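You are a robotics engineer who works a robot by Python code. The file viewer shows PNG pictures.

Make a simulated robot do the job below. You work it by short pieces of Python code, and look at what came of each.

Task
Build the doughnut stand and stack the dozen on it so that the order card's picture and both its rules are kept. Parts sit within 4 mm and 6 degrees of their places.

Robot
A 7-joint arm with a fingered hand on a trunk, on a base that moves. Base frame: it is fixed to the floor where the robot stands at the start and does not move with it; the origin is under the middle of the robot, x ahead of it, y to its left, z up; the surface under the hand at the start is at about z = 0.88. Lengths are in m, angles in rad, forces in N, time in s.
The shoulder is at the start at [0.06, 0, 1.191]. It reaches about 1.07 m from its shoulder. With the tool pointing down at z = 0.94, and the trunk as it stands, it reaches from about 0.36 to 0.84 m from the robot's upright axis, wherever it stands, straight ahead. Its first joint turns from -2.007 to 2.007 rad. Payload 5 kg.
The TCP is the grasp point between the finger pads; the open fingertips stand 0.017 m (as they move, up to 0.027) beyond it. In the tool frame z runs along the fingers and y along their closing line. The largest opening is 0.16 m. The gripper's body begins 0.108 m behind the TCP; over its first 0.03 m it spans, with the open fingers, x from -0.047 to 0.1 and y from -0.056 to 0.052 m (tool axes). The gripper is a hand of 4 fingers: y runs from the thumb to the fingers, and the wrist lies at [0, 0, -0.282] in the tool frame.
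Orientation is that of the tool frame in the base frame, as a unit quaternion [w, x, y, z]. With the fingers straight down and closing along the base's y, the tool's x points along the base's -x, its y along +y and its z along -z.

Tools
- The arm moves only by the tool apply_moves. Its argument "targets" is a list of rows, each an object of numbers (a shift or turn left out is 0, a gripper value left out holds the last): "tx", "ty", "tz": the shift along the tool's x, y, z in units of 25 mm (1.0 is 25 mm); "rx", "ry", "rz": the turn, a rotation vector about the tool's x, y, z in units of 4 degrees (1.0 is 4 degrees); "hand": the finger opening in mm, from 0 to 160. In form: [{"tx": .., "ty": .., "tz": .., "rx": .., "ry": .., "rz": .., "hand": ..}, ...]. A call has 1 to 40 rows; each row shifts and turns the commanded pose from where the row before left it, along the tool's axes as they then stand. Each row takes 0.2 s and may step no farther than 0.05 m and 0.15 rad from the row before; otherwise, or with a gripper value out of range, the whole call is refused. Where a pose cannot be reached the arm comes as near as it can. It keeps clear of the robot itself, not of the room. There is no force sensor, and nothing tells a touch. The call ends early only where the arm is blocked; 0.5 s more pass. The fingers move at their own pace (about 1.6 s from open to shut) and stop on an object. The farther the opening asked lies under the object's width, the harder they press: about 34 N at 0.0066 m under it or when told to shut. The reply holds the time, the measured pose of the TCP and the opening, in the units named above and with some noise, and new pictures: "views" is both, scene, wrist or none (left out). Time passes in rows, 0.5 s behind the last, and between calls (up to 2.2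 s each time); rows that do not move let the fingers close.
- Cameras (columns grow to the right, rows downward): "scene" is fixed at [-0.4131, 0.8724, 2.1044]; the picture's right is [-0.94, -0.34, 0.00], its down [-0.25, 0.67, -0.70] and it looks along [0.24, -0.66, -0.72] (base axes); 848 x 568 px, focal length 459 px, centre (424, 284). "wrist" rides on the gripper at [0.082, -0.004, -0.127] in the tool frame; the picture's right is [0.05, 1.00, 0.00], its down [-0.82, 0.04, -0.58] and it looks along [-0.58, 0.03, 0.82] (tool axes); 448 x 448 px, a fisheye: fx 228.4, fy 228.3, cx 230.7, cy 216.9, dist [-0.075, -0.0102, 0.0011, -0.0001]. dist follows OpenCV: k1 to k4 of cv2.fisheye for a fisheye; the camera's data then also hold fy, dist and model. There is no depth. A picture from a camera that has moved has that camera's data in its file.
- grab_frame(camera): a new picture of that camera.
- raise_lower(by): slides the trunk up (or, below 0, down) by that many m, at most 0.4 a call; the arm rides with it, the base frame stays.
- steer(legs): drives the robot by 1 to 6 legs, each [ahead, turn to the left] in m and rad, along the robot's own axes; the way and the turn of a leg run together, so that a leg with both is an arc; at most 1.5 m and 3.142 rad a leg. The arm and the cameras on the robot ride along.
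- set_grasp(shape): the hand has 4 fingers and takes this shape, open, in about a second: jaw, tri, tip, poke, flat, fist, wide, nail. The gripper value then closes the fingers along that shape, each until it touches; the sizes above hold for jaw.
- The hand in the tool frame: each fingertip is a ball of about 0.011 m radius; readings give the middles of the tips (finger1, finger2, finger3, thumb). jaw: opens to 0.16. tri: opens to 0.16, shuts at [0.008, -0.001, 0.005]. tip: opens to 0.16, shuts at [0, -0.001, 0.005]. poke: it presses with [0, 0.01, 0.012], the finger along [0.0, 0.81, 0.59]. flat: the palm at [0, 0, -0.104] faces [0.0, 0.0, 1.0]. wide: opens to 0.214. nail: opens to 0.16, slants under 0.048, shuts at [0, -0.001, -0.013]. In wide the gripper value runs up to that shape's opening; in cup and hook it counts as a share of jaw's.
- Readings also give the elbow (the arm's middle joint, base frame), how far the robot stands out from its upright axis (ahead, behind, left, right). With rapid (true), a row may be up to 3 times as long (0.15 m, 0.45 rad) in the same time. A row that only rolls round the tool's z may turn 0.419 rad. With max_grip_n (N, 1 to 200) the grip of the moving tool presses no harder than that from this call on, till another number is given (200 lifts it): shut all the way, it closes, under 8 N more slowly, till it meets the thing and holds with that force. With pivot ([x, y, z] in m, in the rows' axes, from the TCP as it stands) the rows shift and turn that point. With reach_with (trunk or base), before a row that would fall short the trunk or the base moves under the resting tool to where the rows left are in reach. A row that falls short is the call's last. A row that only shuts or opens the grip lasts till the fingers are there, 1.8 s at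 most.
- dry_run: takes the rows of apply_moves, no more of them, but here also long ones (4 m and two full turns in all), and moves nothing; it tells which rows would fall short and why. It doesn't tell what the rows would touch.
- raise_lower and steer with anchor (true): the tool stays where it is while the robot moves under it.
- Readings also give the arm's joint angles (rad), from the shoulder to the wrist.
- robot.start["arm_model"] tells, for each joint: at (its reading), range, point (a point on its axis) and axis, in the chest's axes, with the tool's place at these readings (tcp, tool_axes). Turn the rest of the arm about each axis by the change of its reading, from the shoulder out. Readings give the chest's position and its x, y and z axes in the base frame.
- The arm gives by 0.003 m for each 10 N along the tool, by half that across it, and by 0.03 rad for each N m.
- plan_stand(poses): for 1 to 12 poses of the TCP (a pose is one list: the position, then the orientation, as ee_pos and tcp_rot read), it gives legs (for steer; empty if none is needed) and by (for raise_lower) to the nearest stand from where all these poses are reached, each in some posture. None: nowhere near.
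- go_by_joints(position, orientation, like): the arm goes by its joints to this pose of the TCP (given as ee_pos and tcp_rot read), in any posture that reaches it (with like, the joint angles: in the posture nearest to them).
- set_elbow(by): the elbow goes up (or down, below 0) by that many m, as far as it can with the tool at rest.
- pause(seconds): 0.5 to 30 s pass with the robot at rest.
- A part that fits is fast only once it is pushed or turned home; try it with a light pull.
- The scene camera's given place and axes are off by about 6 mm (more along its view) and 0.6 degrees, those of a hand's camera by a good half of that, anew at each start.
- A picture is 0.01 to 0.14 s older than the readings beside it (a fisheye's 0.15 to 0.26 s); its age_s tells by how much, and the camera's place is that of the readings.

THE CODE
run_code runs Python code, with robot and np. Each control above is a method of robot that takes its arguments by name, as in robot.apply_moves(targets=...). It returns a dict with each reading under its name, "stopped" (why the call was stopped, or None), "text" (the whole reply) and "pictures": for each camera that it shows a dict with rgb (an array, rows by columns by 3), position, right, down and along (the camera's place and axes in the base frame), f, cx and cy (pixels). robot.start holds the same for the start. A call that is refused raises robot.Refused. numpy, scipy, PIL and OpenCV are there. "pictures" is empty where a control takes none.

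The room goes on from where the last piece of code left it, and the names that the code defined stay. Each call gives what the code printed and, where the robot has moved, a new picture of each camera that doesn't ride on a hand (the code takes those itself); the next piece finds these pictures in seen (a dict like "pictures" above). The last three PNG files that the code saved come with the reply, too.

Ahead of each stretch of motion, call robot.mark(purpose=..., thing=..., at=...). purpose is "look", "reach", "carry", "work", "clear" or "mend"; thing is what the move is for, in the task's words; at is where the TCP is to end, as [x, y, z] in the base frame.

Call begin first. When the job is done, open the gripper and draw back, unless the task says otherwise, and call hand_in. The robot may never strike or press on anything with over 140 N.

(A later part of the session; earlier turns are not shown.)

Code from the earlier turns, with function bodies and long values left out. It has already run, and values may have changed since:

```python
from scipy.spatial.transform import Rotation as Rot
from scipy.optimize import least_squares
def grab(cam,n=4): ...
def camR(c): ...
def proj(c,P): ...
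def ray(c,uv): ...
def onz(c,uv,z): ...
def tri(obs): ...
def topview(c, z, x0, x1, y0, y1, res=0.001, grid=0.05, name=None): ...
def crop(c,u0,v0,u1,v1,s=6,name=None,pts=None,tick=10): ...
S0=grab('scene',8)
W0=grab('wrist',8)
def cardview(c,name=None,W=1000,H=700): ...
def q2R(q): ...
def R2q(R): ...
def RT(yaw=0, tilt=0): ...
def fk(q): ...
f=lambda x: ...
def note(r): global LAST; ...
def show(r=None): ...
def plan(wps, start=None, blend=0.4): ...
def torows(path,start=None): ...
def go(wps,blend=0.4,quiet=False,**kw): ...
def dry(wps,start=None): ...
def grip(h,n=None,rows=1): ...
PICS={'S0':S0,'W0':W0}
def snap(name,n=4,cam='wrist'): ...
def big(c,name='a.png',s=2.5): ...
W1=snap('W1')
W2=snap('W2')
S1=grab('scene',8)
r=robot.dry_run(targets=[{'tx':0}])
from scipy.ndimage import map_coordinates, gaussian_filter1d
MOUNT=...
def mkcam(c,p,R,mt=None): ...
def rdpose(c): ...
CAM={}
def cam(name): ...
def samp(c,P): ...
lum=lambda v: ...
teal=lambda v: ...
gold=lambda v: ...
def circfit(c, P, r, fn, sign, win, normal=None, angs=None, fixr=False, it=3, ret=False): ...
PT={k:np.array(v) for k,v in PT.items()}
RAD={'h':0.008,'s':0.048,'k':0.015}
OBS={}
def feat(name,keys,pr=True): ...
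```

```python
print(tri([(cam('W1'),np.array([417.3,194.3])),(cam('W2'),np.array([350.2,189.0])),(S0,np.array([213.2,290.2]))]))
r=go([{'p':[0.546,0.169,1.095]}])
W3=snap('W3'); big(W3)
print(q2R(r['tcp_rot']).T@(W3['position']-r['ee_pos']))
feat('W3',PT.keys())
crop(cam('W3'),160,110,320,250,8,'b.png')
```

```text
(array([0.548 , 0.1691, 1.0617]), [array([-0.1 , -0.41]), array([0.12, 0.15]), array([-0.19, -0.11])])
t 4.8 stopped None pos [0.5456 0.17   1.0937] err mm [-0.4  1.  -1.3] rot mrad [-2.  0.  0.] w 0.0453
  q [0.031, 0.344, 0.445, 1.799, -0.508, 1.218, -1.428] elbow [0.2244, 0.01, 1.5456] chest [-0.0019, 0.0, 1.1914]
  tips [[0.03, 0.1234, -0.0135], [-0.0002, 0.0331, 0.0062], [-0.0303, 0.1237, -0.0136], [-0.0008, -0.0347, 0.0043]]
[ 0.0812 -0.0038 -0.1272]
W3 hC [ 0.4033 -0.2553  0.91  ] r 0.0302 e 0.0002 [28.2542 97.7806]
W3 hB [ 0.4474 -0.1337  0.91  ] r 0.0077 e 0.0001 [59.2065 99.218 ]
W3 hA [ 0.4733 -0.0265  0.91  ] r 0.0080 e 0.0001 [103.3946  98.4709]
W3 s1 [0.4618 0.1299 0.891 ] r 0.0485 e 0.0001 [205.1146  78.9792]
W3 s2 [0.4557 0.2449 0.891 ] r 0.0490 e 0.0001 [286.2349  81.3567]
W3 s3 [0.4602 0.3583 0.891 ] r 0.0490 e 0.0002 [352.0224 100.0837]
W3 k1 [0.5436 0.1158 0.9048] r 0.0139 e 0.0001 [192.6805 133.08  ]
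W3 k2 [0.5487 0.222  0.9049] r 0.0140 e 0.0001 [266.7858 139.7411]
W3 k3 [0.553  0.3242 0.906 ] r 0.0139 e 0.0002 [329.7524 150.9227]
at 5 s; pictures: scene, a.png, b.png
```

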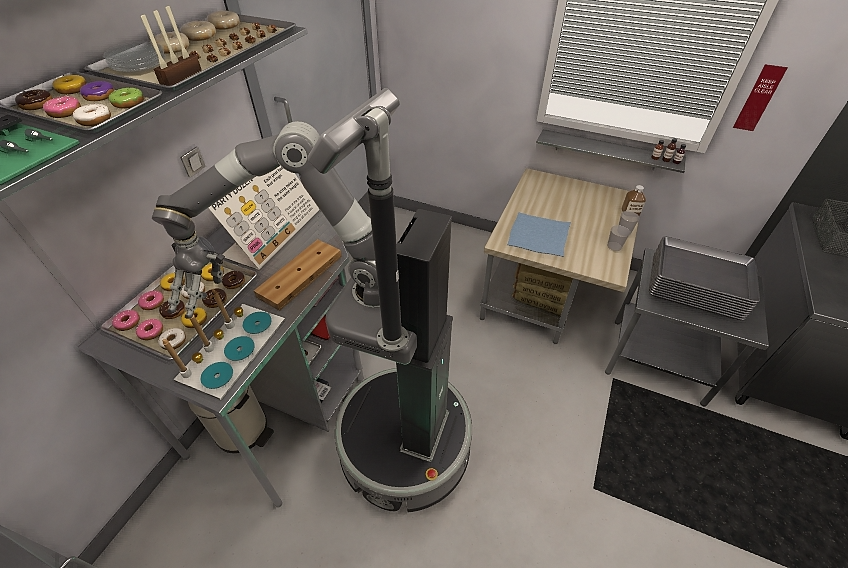

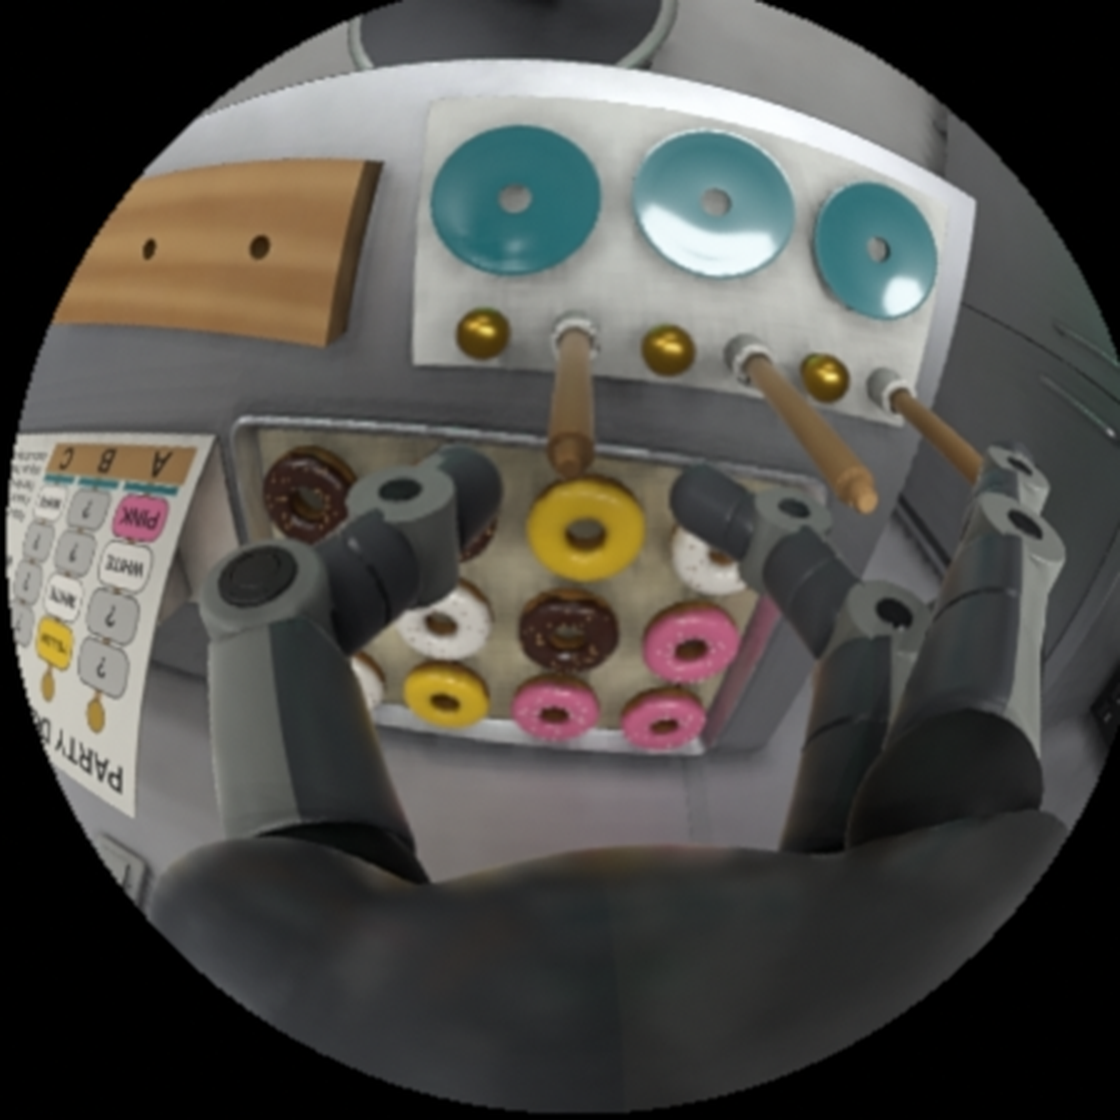

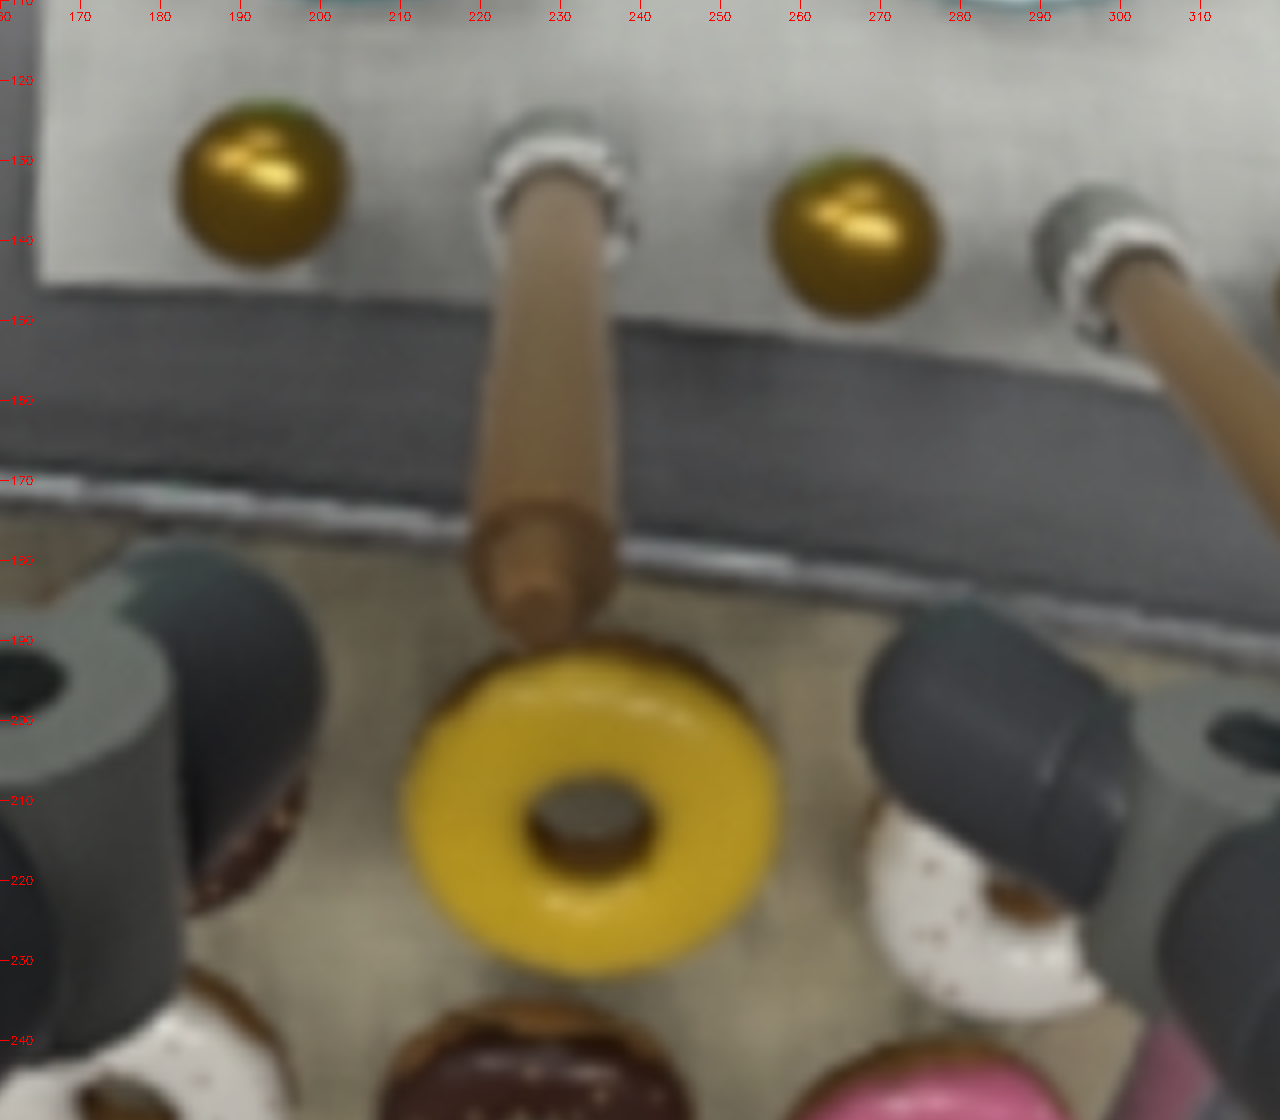

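```python
for k in [('W3','hC'),('W1','k2'),('W1','k3'),('W2','k3'),('W1','k1')]: OBS.pop(k,None)
OBS[('W1','t1')]=np.array([417.3,194.3]);OBS[('W2','t1')]=np.array([350.2,189.0]);OBS[('W3','t1')]=np.array([227.3,187.6]);PT['t1']=np.array([0.548,0.169,1.0617])
OBS[('W1','t2')]=np.array([437,201.3]);OBS[('W3','t2')]=np.array([345.6,199.7]);PT['t2']=np.array([0.552,0.274,1.0617])
M0={'t':np.array([0.0817,-0.004,-0.127]),'R':MOUNT['R'].copy()}
EXTRA=[]
def BA(views=None,pr=True,sp=0.0007,sr=0.002):
    views=views or sorted({v for v,k in OBS}); obs=[(v,k) for v,k in OBS if v in views]
    keys=sorted({k for v,k in obs}); nv=len(views)
    def unpack(x):
        mt={'t':M0['t']+x[:3],'R':Rot.from_rotvec(x[3:6]).as_matrix()@M0['R']}; cams={}
        for i,v in enumerate(views):
            d=x[6+6*i:12+6*i]; c=PICS[v]; dR=Rot.from_rotvec(d[3:]).as_matrix()
            if c.get('model')=='fisheye':
                p,R=rdpose(c); cams[v]=mkcam(c,p+d[:3],dR@R,mt); cams[v]['tcp']=(p+d[:3],dR@R)
            else:
                Rc=dR@camR(c); cams[v]=dict(c,position=c['position']+d[:3],right=Rc[:,0],down=Rc[:,1],along=Rc[:,2])
        P={k:x[6+6*nv+3*j:9+6*nv+3*j] for j,k in enumerate(keys)}
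        return mt,cams,P
    def res(x):
        mt,cams,P=unpack(x); o=[x[:3]/0.003,x[3:6]/0.006]
        for i,v in enumerate(views):
            d=x[6+6*i:12+6*i]
            o+= [d[:3]/sp,d[3:]/sr] if PICS[v].get('model')=='fisheye' else [d[:3]/0.007,d[3:]/0.01]
        for v in views:
            ks=[k for vv,k in obs if vv==v]
            e=proj(cams[v],np.array([P[k] for k in ks]))-np.array([OBS[(v,k)] for k in ks])
            e=e/np.array([0.6 if k[0]=='t' else 0.2 for k in ks])[:,None]
            e=e.ravel(); o.append(np.sign(e)*np.sqrt(2*4*(np.sqrt(1+e*e/4)-1)))
        for k in keys: o.append((P[k]-PT[k])/0.05)
        if all(k in P for k in ['hA','hB','hC']):
            o.append(np.array([P['hA'][2]-P['hB'][2],P['hC'][2]-P['hB'][2]])/0.0002)
        if all(k in P for k in ['s1','s2','s3']):
            o.append(np.array([P['s1'][2]-P['s2'][2],P['s3'][2]-P['s2'][2]])/0.0005)
        for f in EXTRA: o.append(f(mt,cams,P))
        return np.concatenate(o)
    x0=np.r_[np.zeros(6+6*nv),np.concatenate([PT[k] for k in keys])]
    o=least_squares(res,x0,x_scale=0.001); mt,cams,P=unpack(o.x)
    sd=np.sqrt(np.diag(np.linalg.inv(o.jac.T@o.jac)))
    MOUNT.update(mt); CAM.update(cams); PT.update({k:v.copy() for k,v in P.items()})
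    if pr:
        print('cost',o.cost,len(o.fun),'mount d mm',o.x[:3]*1e3,'mrad',o.x[3:6]*1e3,'sd',sd[:6]*1e3)
        for i,v in enumerate(views): print(v,np.round(o.x[6+6*i:12+6*i]*1e3,1),{k:tuple(np.round(proj(cams[v],P[k])-OBS[(v,k)],1).tolist()) for vv,k in obs if vv==v and np.abs(proj(cams[v],P[k])-OBS[(v,k)]).max()>0.4})
        for j,k in enumerate(keys): print(k,P[k],np.round(sd[6+6*nv+3*j:9+6*nv+3*j]*1e3,1))
BA()
def tipdraw(c,name,box=(150,150,320,240),s=8):
    p,R=c.get('tcp') or rdpose(c); pts=[]
    for t in c['read']['fingertips']:
        P=p+R@np.array(t); n=P-c['position']; n/=np.linalg.norm(n); e1=np.cross(n,[0,1,0]); e1/=np.linalg.norm(e1); e2=np.cross(n,e1)
        a=np.radians(np.arange(0,360,10)); pts.append(proj(c,P+0.011*(np.cos(a)[:,None]*e1+np.sin(a)[:,None]*e2)))
    crop(c,*box,s,name,pts=np.array(pts))
tipdraw(cam('W3'),'a.png'); tipdraw(cam('W1'),'b.png',(80,150,420,240),4)
```

```text
cost 15.79316748984441 139 mount d mm [-0.508  -1.7792  1.1579] mrad [ 2.9401 -1.9966 -6.0266] sd [2.871  2.8297 2.8645 2.4509 5.2786 3.0637]
S0 [ -2.4  10.2   5.5   0.8  -3.  -11.7] {}
W1 [-0.   0.1  0.3  2.   0.  -0.3] {'t2': (0.0, -0.5)}
W2 [ 0.5  0.7 -0.8  0.6 -1.1 -0.3] {}
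W3 [-0.5 -0.9  0.5 -2.9  0.9  1.3] {}
hA [ 0.4755 -0.0308  0.9108] [3.5 3.  3.1]
hB [ 0.4502 -0.1388  0.9107] [3.6 3.  3.1]
hC [ 0.4247 -0.2468  0.9107] [3.7 3.1 3.1]
k1 [0.5447 0.1122 0.9048] [3.5 3.  3.3]
k2 [0.5487 0.2181 0.9055] [3.5 3.  3.4]
k3 [0.5523 0.3197 0.9065] [3.5 3.  3.4]
s1 [0.4632 0.1262 0.8962] [3.4 2.9 3.2]
s2 [0.4558 0.2391 0.8964] [3.4 3.  3.2]
s3 [0.4596 0.3496 0.8966] [3.4 3.  3.3]
t1 [0.547  0.1649 1.0638] [3.2 2.9 3.3]
t2 [0.5511 0.271  1.0618] [3.7 3.8 4.7]
at 5 s; pictures: a.png, b.png
```

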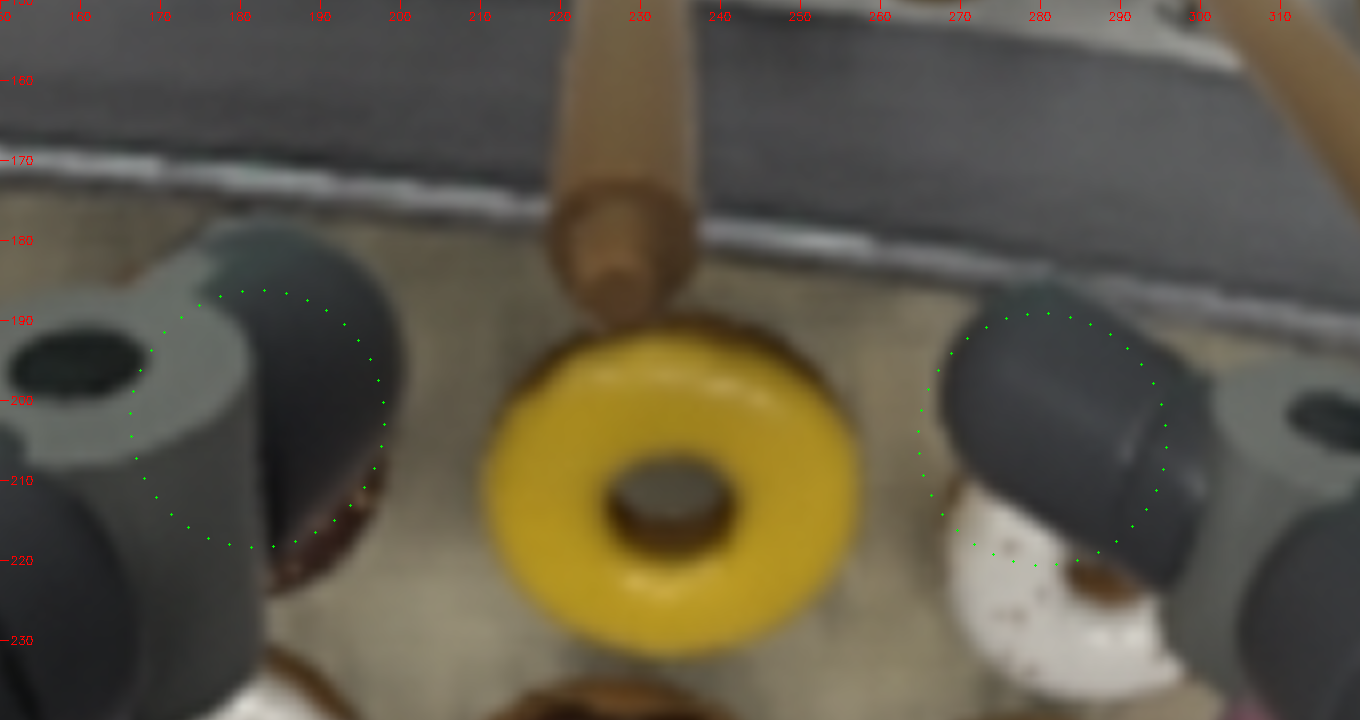

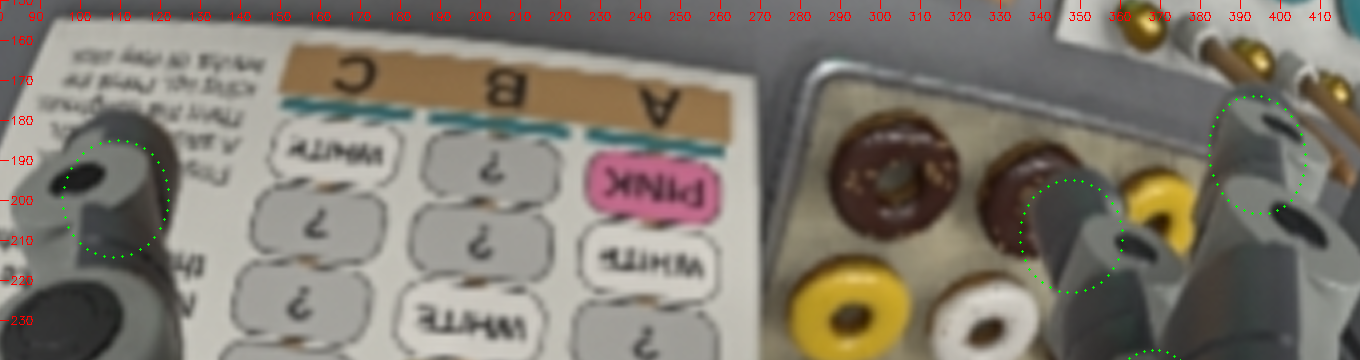

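```python
PICS['W0']=W0; W0['read']={k:v for k,v in robot.start.items() if k!='pictures'}
def enh(c,g=0.6):
    d=dict(c); d['rgb']=(255*(c['rgb']/255.)**g).astype(np.uint8); return d
tipdraw(enh(cam('W0')),'a.png',(315,145,415,265),10)
tipdraw(enh(cam('W1')),'b.png',(325,155,425,255),10)
tipdraw(enh(cam('W2')),'c.png',(140,165,330,245),7)
```

```text
at 5 s; pictures: a.png, b.png, c.png
```

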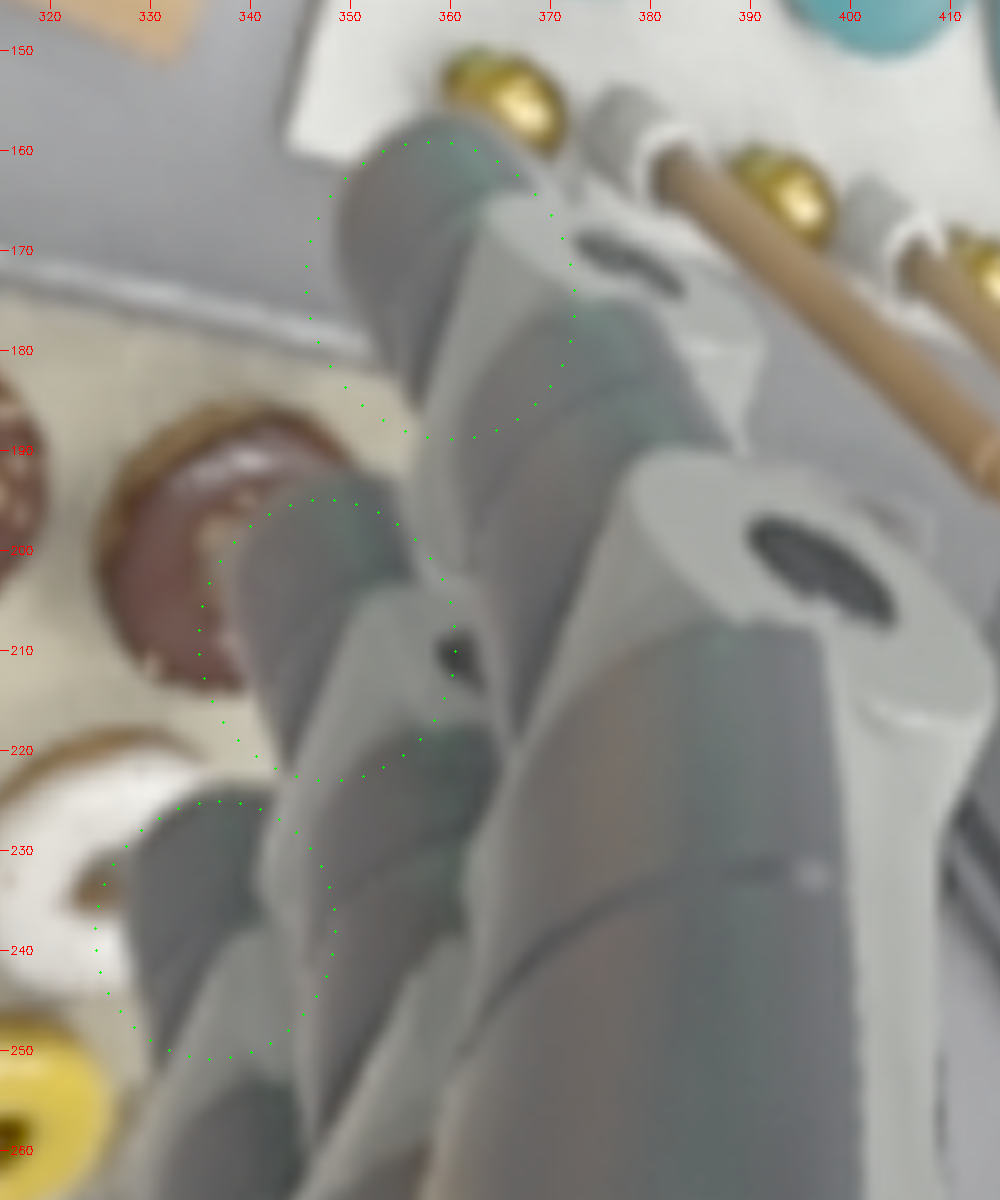

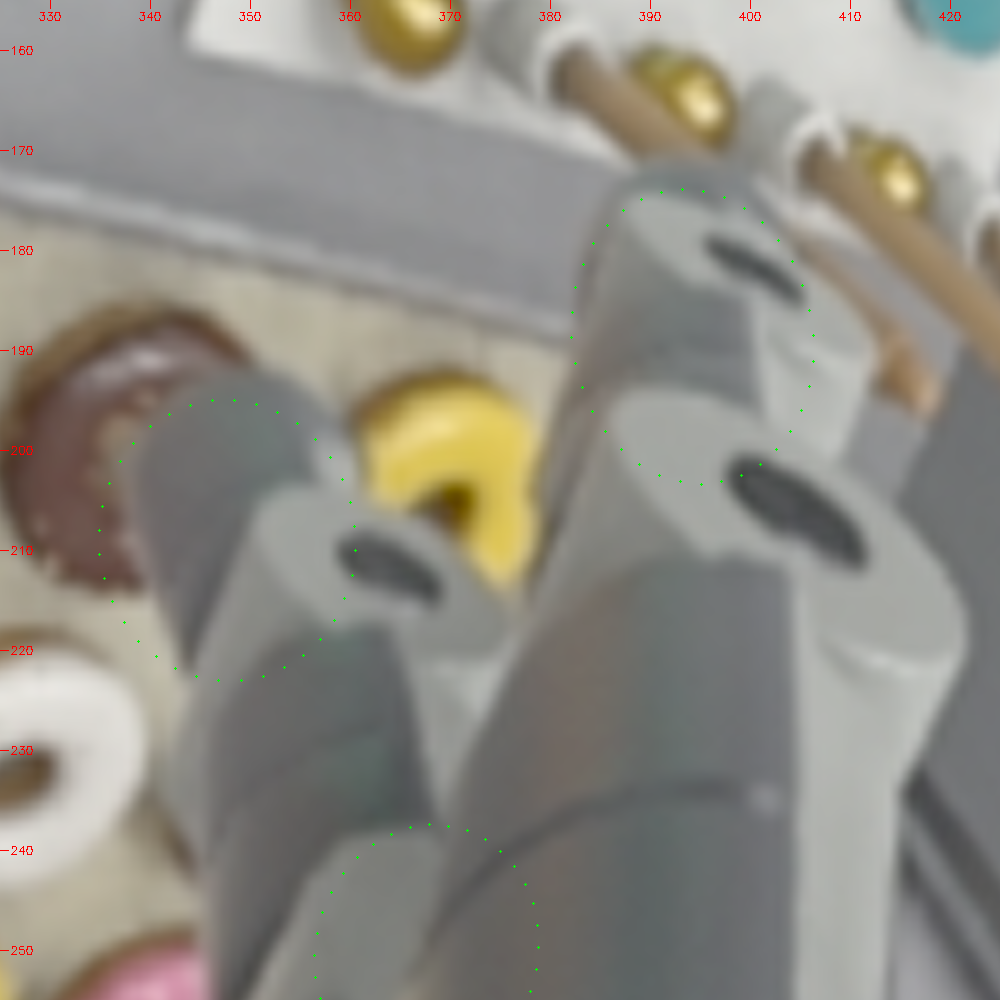

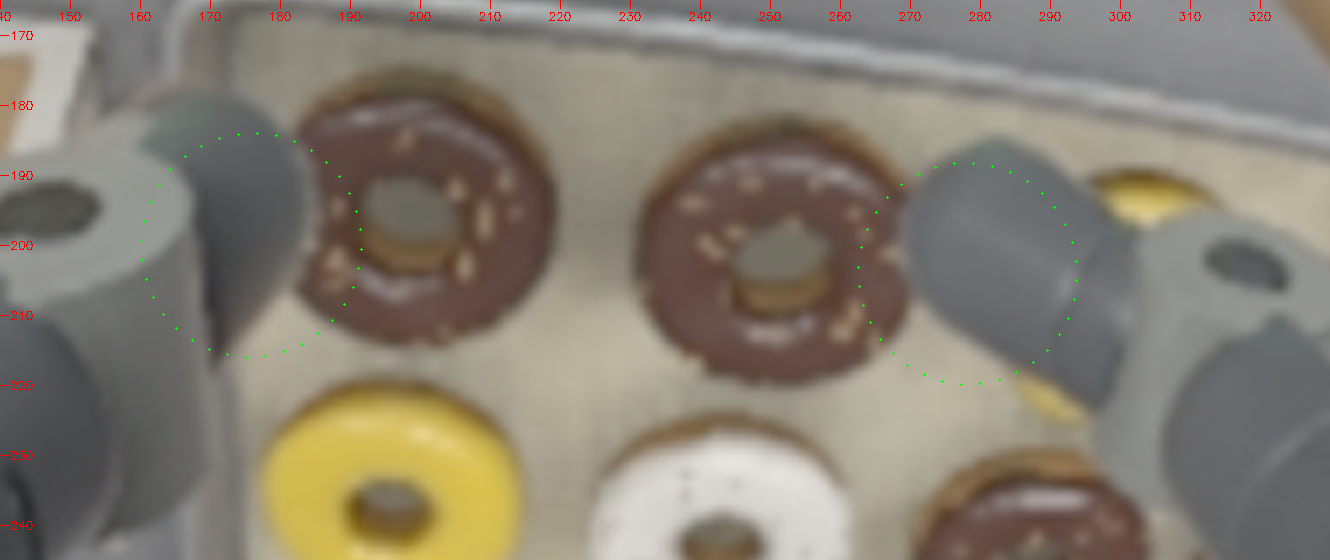

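```python
c=cam('W3'); p,R=c['tcp']; f2=np.array(c['read']['fingertips'][1]); uvf=proj(c,p+R@f2)+np.array([2.8,-3.2]); print(uvf)
def tipcon(mt,cams,P):
    c=mkcam(PICS['W3'],np.zeros(3),np.eye(3),mt); return (proj(c,f2)-uvf)/1.2
EXTRA=[tipcon]; BA()
t=PT['t1']
r=go([{'p':[t[0],t[1]+0.001,1.082],'v':0.06},{'p':[t[0],t[1]+0.001,1.040],'v':0.08,'h':36},{'t':0.2}])
W4=snap('W4'); big(W4); tipdraw(enh(cam('W4')),'b.png',(160,110,320,250),8)
```

```text
[283.0868 201.676 ]
cost 16.217027505584507 141 mount d mm [-2.4058 -3.4395  0.3248] mrad [ 3.1719 -2.7995 -5.9457] sd [1.7004 1.1339 2.4455 2.4363 5.1037 3.0211]
S0 [ -1.9   9.4   5.3   0.4  -4.1 -11.8] {}
W1 [-0.1  0.1  0.3  2.   0.1 -0.2] {'t2': (0.0, -0.5)}
W2 [ 0.5  0.7 -0.8  0.6 -1.1 -0.2] {}
W3 [-0.4 -0.9  0.5 -2.8  0.8  1.3] {}
hA [ 0.4777 -0.0325  0.9115] [2.1 1.3 2.8]
hB [ 0.4524 -0.1406  0.9115] [2.2 1.4 2.8]
hC [ 0.4269 -0.2486  0.9115] [2.4 1.5 2.8]
k1 [0.5469 0.1105 0.9055] [2.1 1.3 2.9]
k2 [0.5509 0.2164 0.9062] [2.1 1.4 2.9]
k3 [0.5545 0.3181 0.9072] [2.2 1.7 3. ]
s1 [0.4654 0.1245 0.8968] [2.1 1.3 2.8]
s2 [0.458  0.2375 0.897 ] [2.  1.5 2.8]
s3 [0.4619 0.348  0.8972] [2.1 1.7 2.9]
t1 [0.5491 0.1632 1.0646] [1.9 1.3 2.9]
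t2 [0.5532 0.2695 1.0625] [2.7 2.9 4.4]
t 6.3 stopped None pos [0.5485 0.1637 1.0396] err mm [-0.6 -0.5 -0.4] rot mrad [0. 0. 0.] w 0.0351
  q [0.026, 0.417, 0.426, 1.854, -0.501, 1.072, -1.361] elbow [0.2513, 0.0118, 1.5303] chest [-0.0021, 0.0, 1.1914]
  tips [[0.0296, 0.125, -0.0158], [-0.0001, 0.0284, 0.0059], [-0.0301, 0.1253, -0.015], [0.0008, -0.0295, 0.0045]]
at 6 s; pictures: scene, a.png, b.png
```

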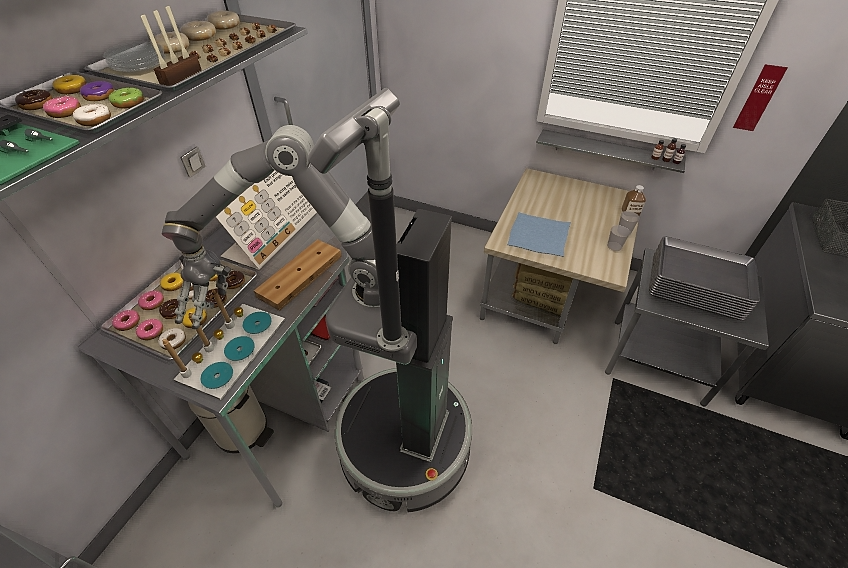

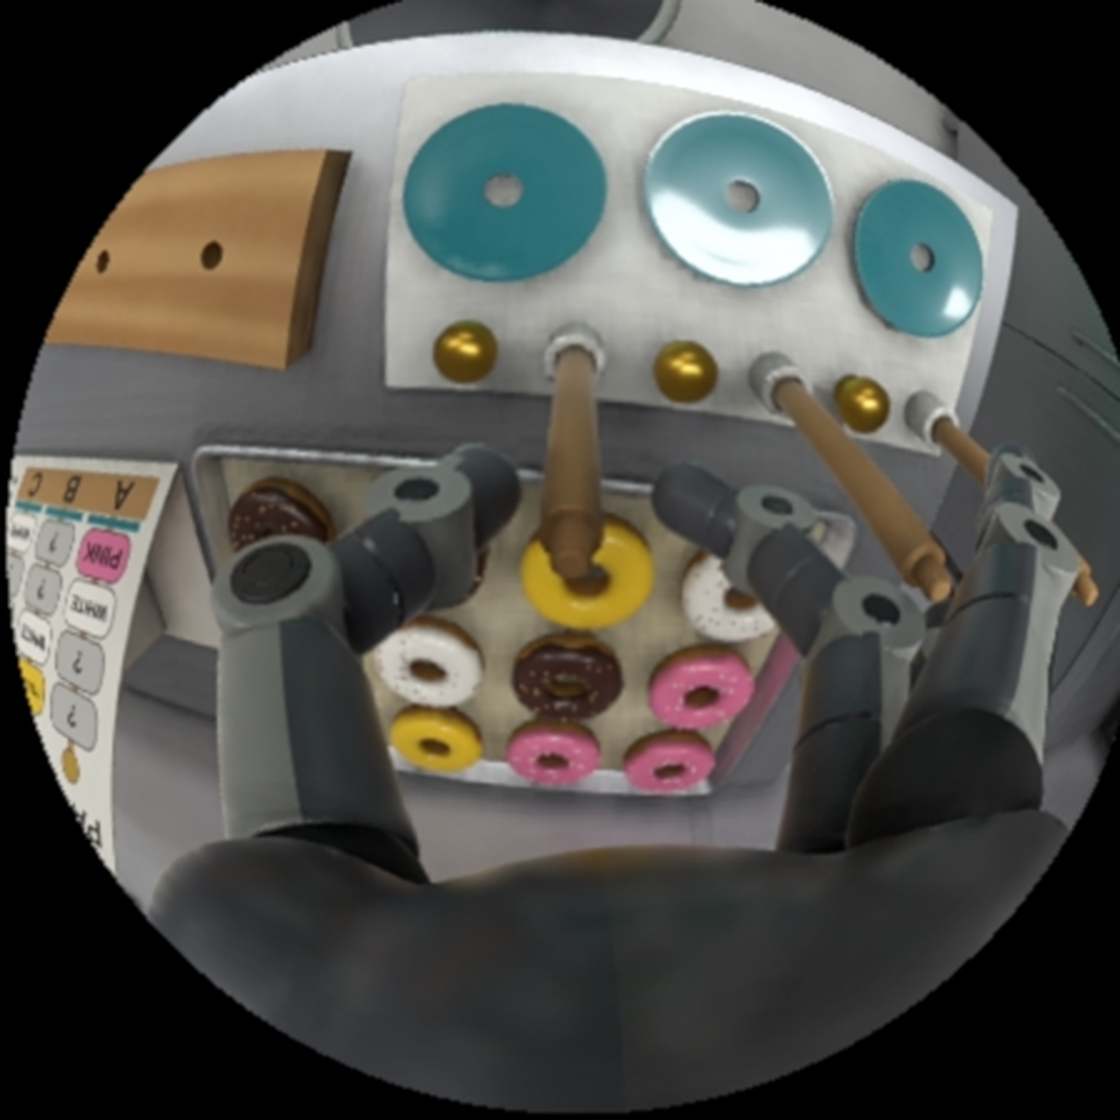

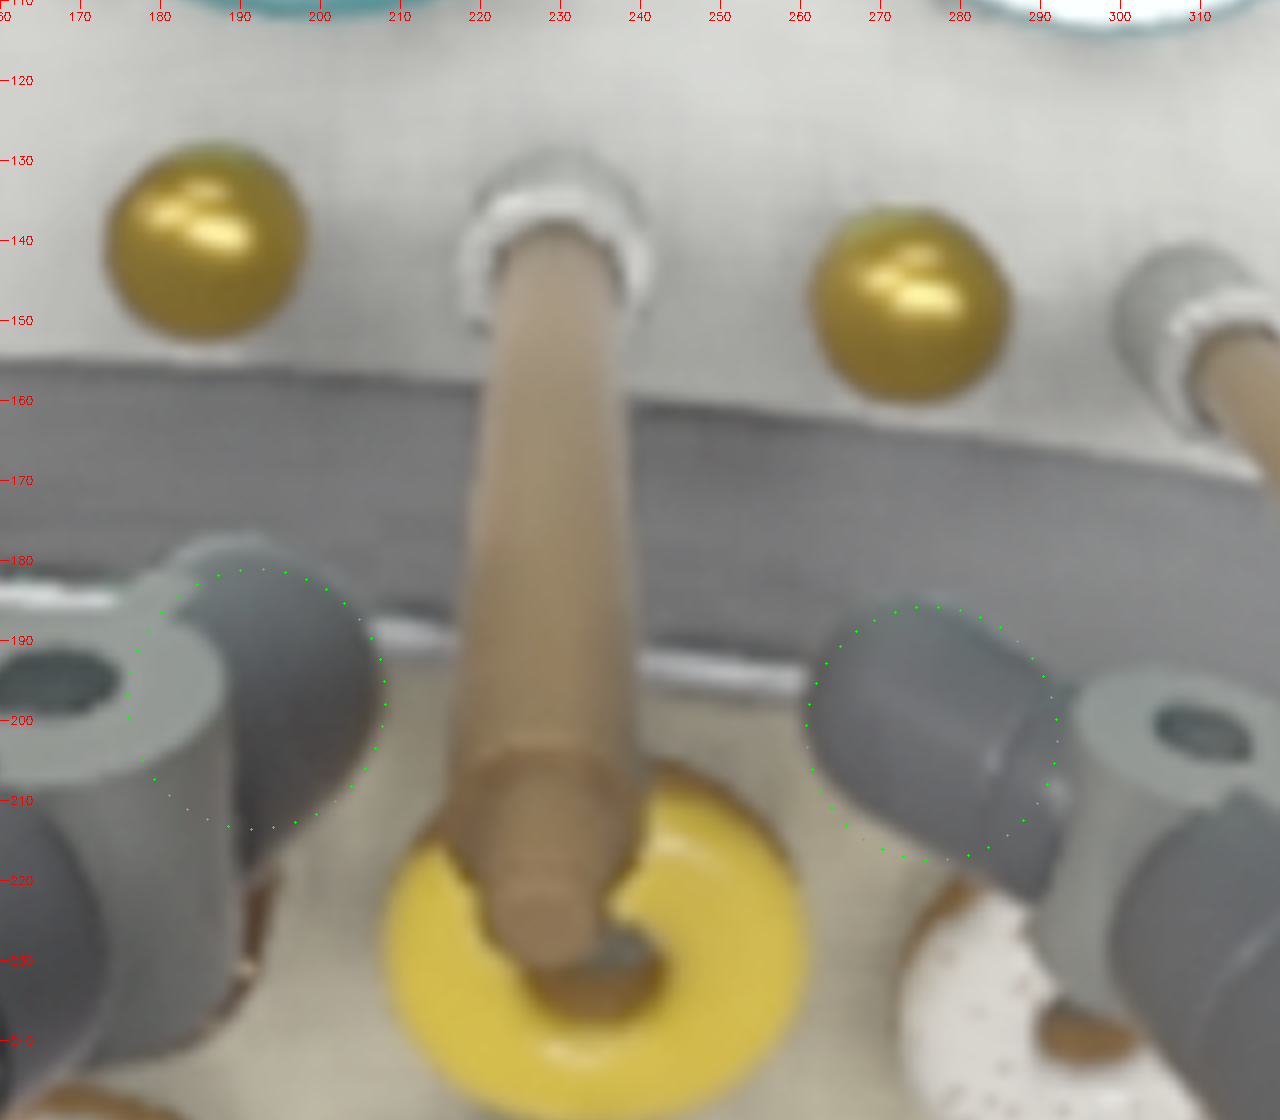

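```python
W4b=snap('W4b')
print(W4b['age_s'],W4b['position'],W4['position'],np.abs(W4b['rgb'].astype(float)-W4['rgb']).mean())
feat('W4',['hA','hB','s1','s2','s3','k1','k2','k3'])
feat('W4b',['hA','hB','s1','s2','s3','k1','k2','k3'])
crop(enh(cam('W4b')),340,190,448,260,10,'a.png')
```

```text
0.22 [0.467  0.1598 1.1667] [0.467  0.1598 1.1667] 1.640523689944728
W4 hA [ 0.4763 -0.0362  0.9115] r 0.0080 e 0.0001 [ 84.125  101.7762]
W4 hB [ 0.451  -0.1434  0.9115] r 0.0077 e 0.0001 [ 40.6243 104.238 ]
W4 s1 [0.464  0.1204 0.8968] r 0.0476 e 0.0001 [200.2535  75.5189]
W4 s2 [0.4578 0.2331 0.897 ] r 0.0477 e 0.0002 [296.9958  79.3685]
W4 s3 [0.4612 0.3434 0.8972] r 0.0478 e 0.0002 [369.7231 103.17  ]
W4 k1 [0.5456 0.1063 0.9059] r 0.0143 e 0.0001 [185.7696 140.4735]
W4 k2 [0.5503 0.2121 0.9051] r 0.0144 e 0.0001 [273.5979 148.3911]
W4 k3 [0.5544 0.3145 0.9049] r 0.0141 e 0.0002 [344.758  161.4603]
W4b hA [ 0.4763 -0.0362  0.9115] r 0.0080 e 0.0001 [ 84.1241 101.7698]
W4b hB [ 0.451  -0.1434  0.9115] r 0.0077 e 0.0001 [ 40.6217 104.2328]
W4b s1 [0.464  0.1204 0.8968] r 0.0477 e 0.0001 [200.2456  75.516 ]
W4b s2 [0.4578 0.2331 0.897 ] r 0.0477 e 0.0002 [296.9944  79.379 ]
W4b s3 [0.4612 0.3434 0.8972] r 0.0479 e 0.0002 [369.7372 103.1866]
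W4b k1 [0.5456 0.1063 0.9059] r 0.0143 e 0.0001 [185.7819 140.4557]
W4b k2 [0.5503 0.2121 0.9051] r 0.0144 e 0.0001 [273.6142 148.4092]
W4b k3 [0.5544 0.3145 0.9049] r 0.0141 e 0.0002 [344.7573 161.4588]
at 6 s; pictures: a.png
```

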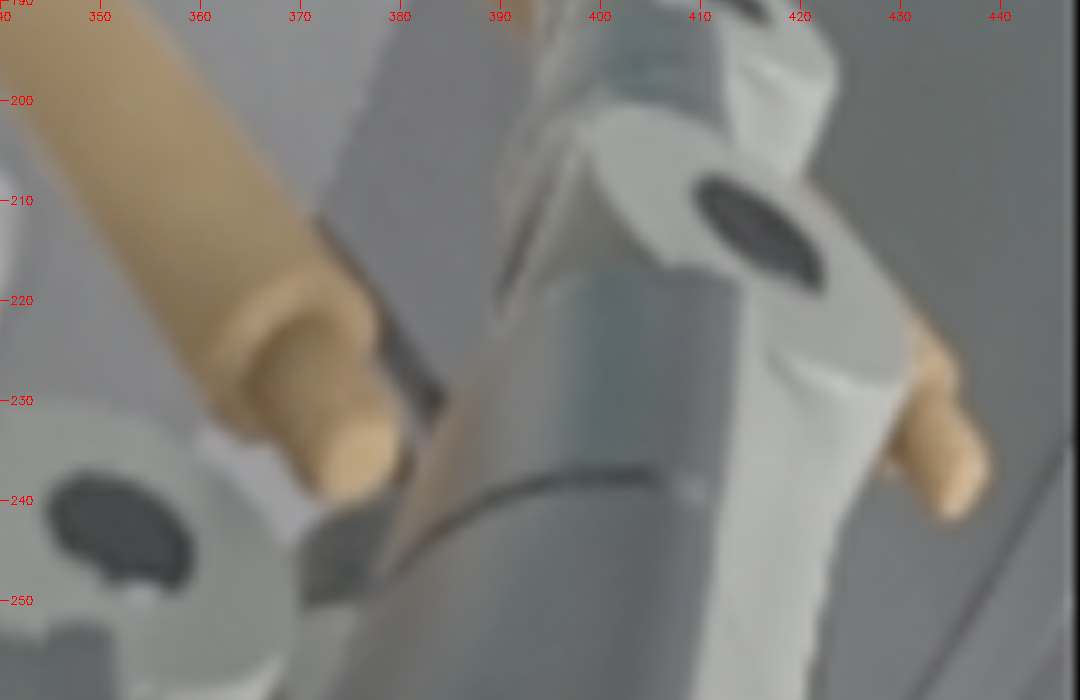

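```python
import inspect
for k in list(OBS):
    if k[0]=='W4b': OBS.pop(k)
OBS[('W4','t1')]=np.array([227.8,225.2]);OBS[('W4','t2')]=np.array([375.3,235.8]);OBS[('W4','t3')]=np.array([436.2,237.8]);OBS[('W2','t3')]=np.array([435,209]);PT['t3']=np.array([0.557,0.372,1.063])
LOOSE={'W2':8,'W3':8}
def BA(views=None,pr=True,sp=0.0006,sr=0.002):
    views=views or sorted({v for v,k in OBS}); obs=[(v,k) for v,k in OBS if v in views]
    keys=sorted({k for v,k in obs}); nv=len(views)
    def unpack(x):
        mt={'t':M0['t']+x[:3],'R':Rot.from_rotvec(x[3:6]).as_matrix()@M0['R']}; cams={}
        for i,v in enumerate(views):
            d=x[6+6*i:12+6*i]; c=PICS[v]; dR=Rot.from_rotvec(d[3:]).as_matrix()
            if c.get('model')=='fisheye':
                p,R=rdpose(c); cams[v]=mkcam(c,p+d[:3],dR@R,mt); cams[v]['tcp']=(p+d[:3],dR@R)
            else:
                Rc=dR@camR(c); cams[v]=dict(c,position=c['position']+d[:3],right=Rc[:,0],down=Rc[:,1],along=Rc[:,2])
        P={k:x[6+6*nv+3*j:9+6*nv+3*j] for j,k in enumerate(keys)}
        return mt,cams,P
    def res(x):
        mt,cams,P=unpack(x); o=[x[:3]/0.003,x[3:6]/0.006]
        for i,v in enumerate(views):
            d=x[6+6*i:12+6*i]; L=LOOSE.get(v,1)
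            o+= [d[:3]/sp/L,d[3:]/sr/L**.5] if PICS[v].get('model')=='fisheye' else [d[:3]/0.007,d[3:]/0.01]
        for v in views:
            ks=[k for vv,k in obs if vv==v]
            e=proj(cams[v],np.array([P[k] for k in ks]))-np.array([OBS[(v,k)] for k in ks])
            e=e/np.array([0.6 if k[0] in 'tTc' else 0.2 for k in ks])[:,None]
            e=e.ravel(); o.append(np.sign(e)*np.sqrt(2*4*(np.sqrt(1+e*e/4)-1)))
        for k in keys: o.append((P[k]-PT[k])/0.05)
        if all(k in P for k in ['hA','hB','hC']):
            o.append(np.array([P['hA'][2]-P['hB'][2],P['hC'][2]-P['hB'][2]])/0.0002)
        if all(k in P for k in ['s1','s2','s3']):
            o.append(np.array([P['s1'][2]-P['s2'][2],P['s3'][2]-P['s2'][2]])/0.0005)
        for f in EXTRA: o.append(f(mt,cams,P))
        return np.concatenate(o)
    x0=np.r_[np.zeros(6+6*nv),np.concatenate([PT[k] for k in keys])]
    o=least_squares(res,x0,x_scale=0.001); mt,cams,P=unpack(o.x)
    sd=np.sqrt(np.diag(np.linalg.inv(o.jac.T@o.jac)))
    MOUNT.update(mt); CAM.update(cams); PT.update({k:v.copy() for k,v in P.items()})
    if pr:
        print('cost %.1f'%o.cost,len(o.fun),'mount d mm',o.x[:3]*1e3,'mrad',o.x[3:6]*1e3,'sd',np.round(sd[:6]*1e3,1))
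        for i,v in enumerate(views): print(v,np.round(o.x[6+6*i:12+6*i]*1e3,1),{k:tuple(np.round(proj(cams[v],P[k])-OBS[(v,k)],1).tolist()) for vv,k in obs if vv==v and np.abs(proj(cams[v],P[k])-OBS[(v,k)]).max()>0.4})
        for j,k in enumerate(keys): print(k,P[k],np.round(sd[6+6*nv+3*j:9+6*nv+3*j]*1e3,1))
BA()
c=cam('W4');p,R=c['tcp']; print('top in tool',R.T@(PT['t1']-p))
```

```text
cost 14.7 174 mount d mm [-2.3029 -3.3064 -0.7838] mrad [ 5.2722  0.1582 -6.6462] sd [1.7 1.1 2.4 2.4 4.8 3.1]
S0 [  3.5  -0.3  -1.4  -0.8  -3.3 -10.8] {}
W1 [-0.1 -0.1 -0.   0.6 -0.1 -0.5] {'t2': (0.7, -0.3)}
W2 [ 0.4 -1.6 -2.3 -0.5 -0.4 -0.9] {}
W3 [-1.1 -4.9 -0.6 -3.4  0.7  0.5] {'t2': (-0.0, 0.5)}
W4 [ 0.1  0.2  0.1 -0.5  0.2  1.4] {}
hA [ 0.4759 -0.0352  0.915 ] [2.  1.3 2.7]
hB [ 0.4509 -0.1423  0.915 ] [2.1 1.3 2.7]
hC [ 0.4256 -0.2497  0.915 ] [2.3 1.4 2.7]
k1 [0.5444 0.1064 0.9086] [2.  1.3 2.8]
k2 [0.5485 0.2113 0.9087] [1.9 1.4 2.9]
k3 [0.5521 0.3121 0.9092] [2.  1.6 2.9]
s1 [0.4635 0.1202 0.8999] [1.9 1.3 2.8]
s2 [0.4566 0.2321 0.8998] [1.9 1.4 2.8]
s3 [0.4601 0.3416 0.8998] [1.9 1.6 2.8]
t1 [0.5469 0.159  1.0657] [1.9 1.3 2.8]
t2 [0.549  0.2613 1.0681] [2.3 2.3 3.3]
t3 [0.5577 0.3769 1.0614] [4.  9.3 5.4]
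top in tool [ 0.0017 -0.005  -0.0261]
at 6 s; pictures: none, as the robot has not moved
```

```python
wood=lambda v:(v[...,0]-v[...,2])/(v[...,0]+v[...,2]+20)*255
def cyl_edges(c,A,B,r,ss,win=4,fn=wood,sides=(-1,1)):
    out=[]; ax=(B-A)/np.linalg.norm(B-A)
    for s in ss:
        P=A+(B-A)*s; n=np.cross(ax,P-c['position']); n/=np.linalg.norm(n)
        for sg in sides:
            uv=proj(c,P+sg*r*n); t=proj(c,P+sg*r*n+ax*0.001)-uv; t/=np.linalg.norm(t); d=np.array([-t[1],t[0]])
            if d@(uv-proj(c,P))<0: d=-d
            k=np.linspace(-win,win,65); q=uv+k[:,None]*d
            v=np.stack([map_coordinates(c['rgb'][...,j].astype(float),[q[:,1],q[:,0]],order=1) for j in range(3)],-1)
            g=-gaussian_filter1d(fn(v),3,order=1,mode='nearest'); gm=g.max()
            if gm<=0.15: continue
            w=np.clip(g-0.5*gm,0,None); out.append(uv+d*(w@k)/w.sum())
    return np.array(out)
def cyl_res(c,uv,A,B,r):
    d=ray(c,uv); ax=(B-A)/np.linalg.norm(B-A); n=np.cross(d,ax); n/=np.linalg.norm(n,axis=1,keepdims=True)
    dist=np.abs(n@(A-c['position'])); rng=np.linalg.norm(np.cross(A-c['position'],ax))/np.linalg.norm(np.cross(d,ax),axis=1)
    return (dist-r)/rng*c['f']
A=np.array([0.547,0.16,0.92]);B=np.array([0.547,0.159,1.05])
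E={}
for v in ['W1','W2','W3','W4']:
    E[v]=cyl_edges(cam(v),A,B,0.0078,np.linspace(0.25 if v=='W1' else 0.1,0.85,25),win=3)
def f(x): return np.concatenate([cyl_res(cam(v),E[v],np.r_[x[:2],0.92],np.r_[x[2:4],1.05],x[4]) for v in E])
o=least_squares(f,[.547,.16,.547,.159,.0078],loss='cauchy',f_scale=0.3,x_scale=0.001); print(o.x,np.median(abs(o.fun)))
crop(cam('W4'),190,120,270,240,9,'a.png',pts=E['W4'])
```

```text
[0.5451 0.1584 0.5461 0.1587 0.0075] 0.23481054284357702
at 6 s; pictures: a.png
```

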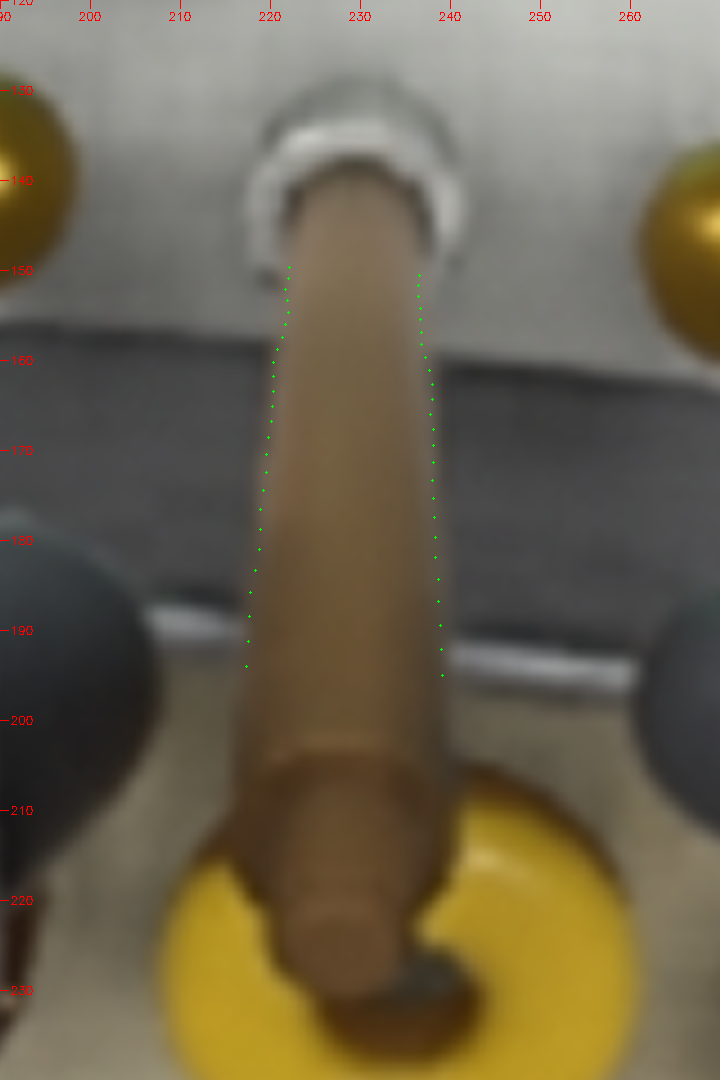

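```python
r=go([{'p':[0.5466,0.1598,1.040],'h':26,'t':0.2}],blend=0.2,quiet=True)
r=grip(0,n=25,rows=2)
W5=snap('W5'); tipdraw(enh(cam('W5')),'b.png',(160,110,320,250),8)
```

```text
t 8.7 stopped None pos [0.5465 0.1595 1.0391] err mm [-0.1 -0.3 -0.9] rot mrad [2. 0. 0.] w 0.0111
  q [0.035, 0.41, 0.426, 1.864, -0.496, 1.065, -1.368] elbow [0.2476, 0.0091, 1.5308] chest [-0.002, 0.0, 1.1914]
  tips [[0.0297, 0.1136, -0.006], [-0.0004, 0.0165, 0.0058], [-0.0297, 0.1144, -0.0063], [0.0005, -0.0157, 0.0046]]
at 9 s; pictures: scene, b.png
```

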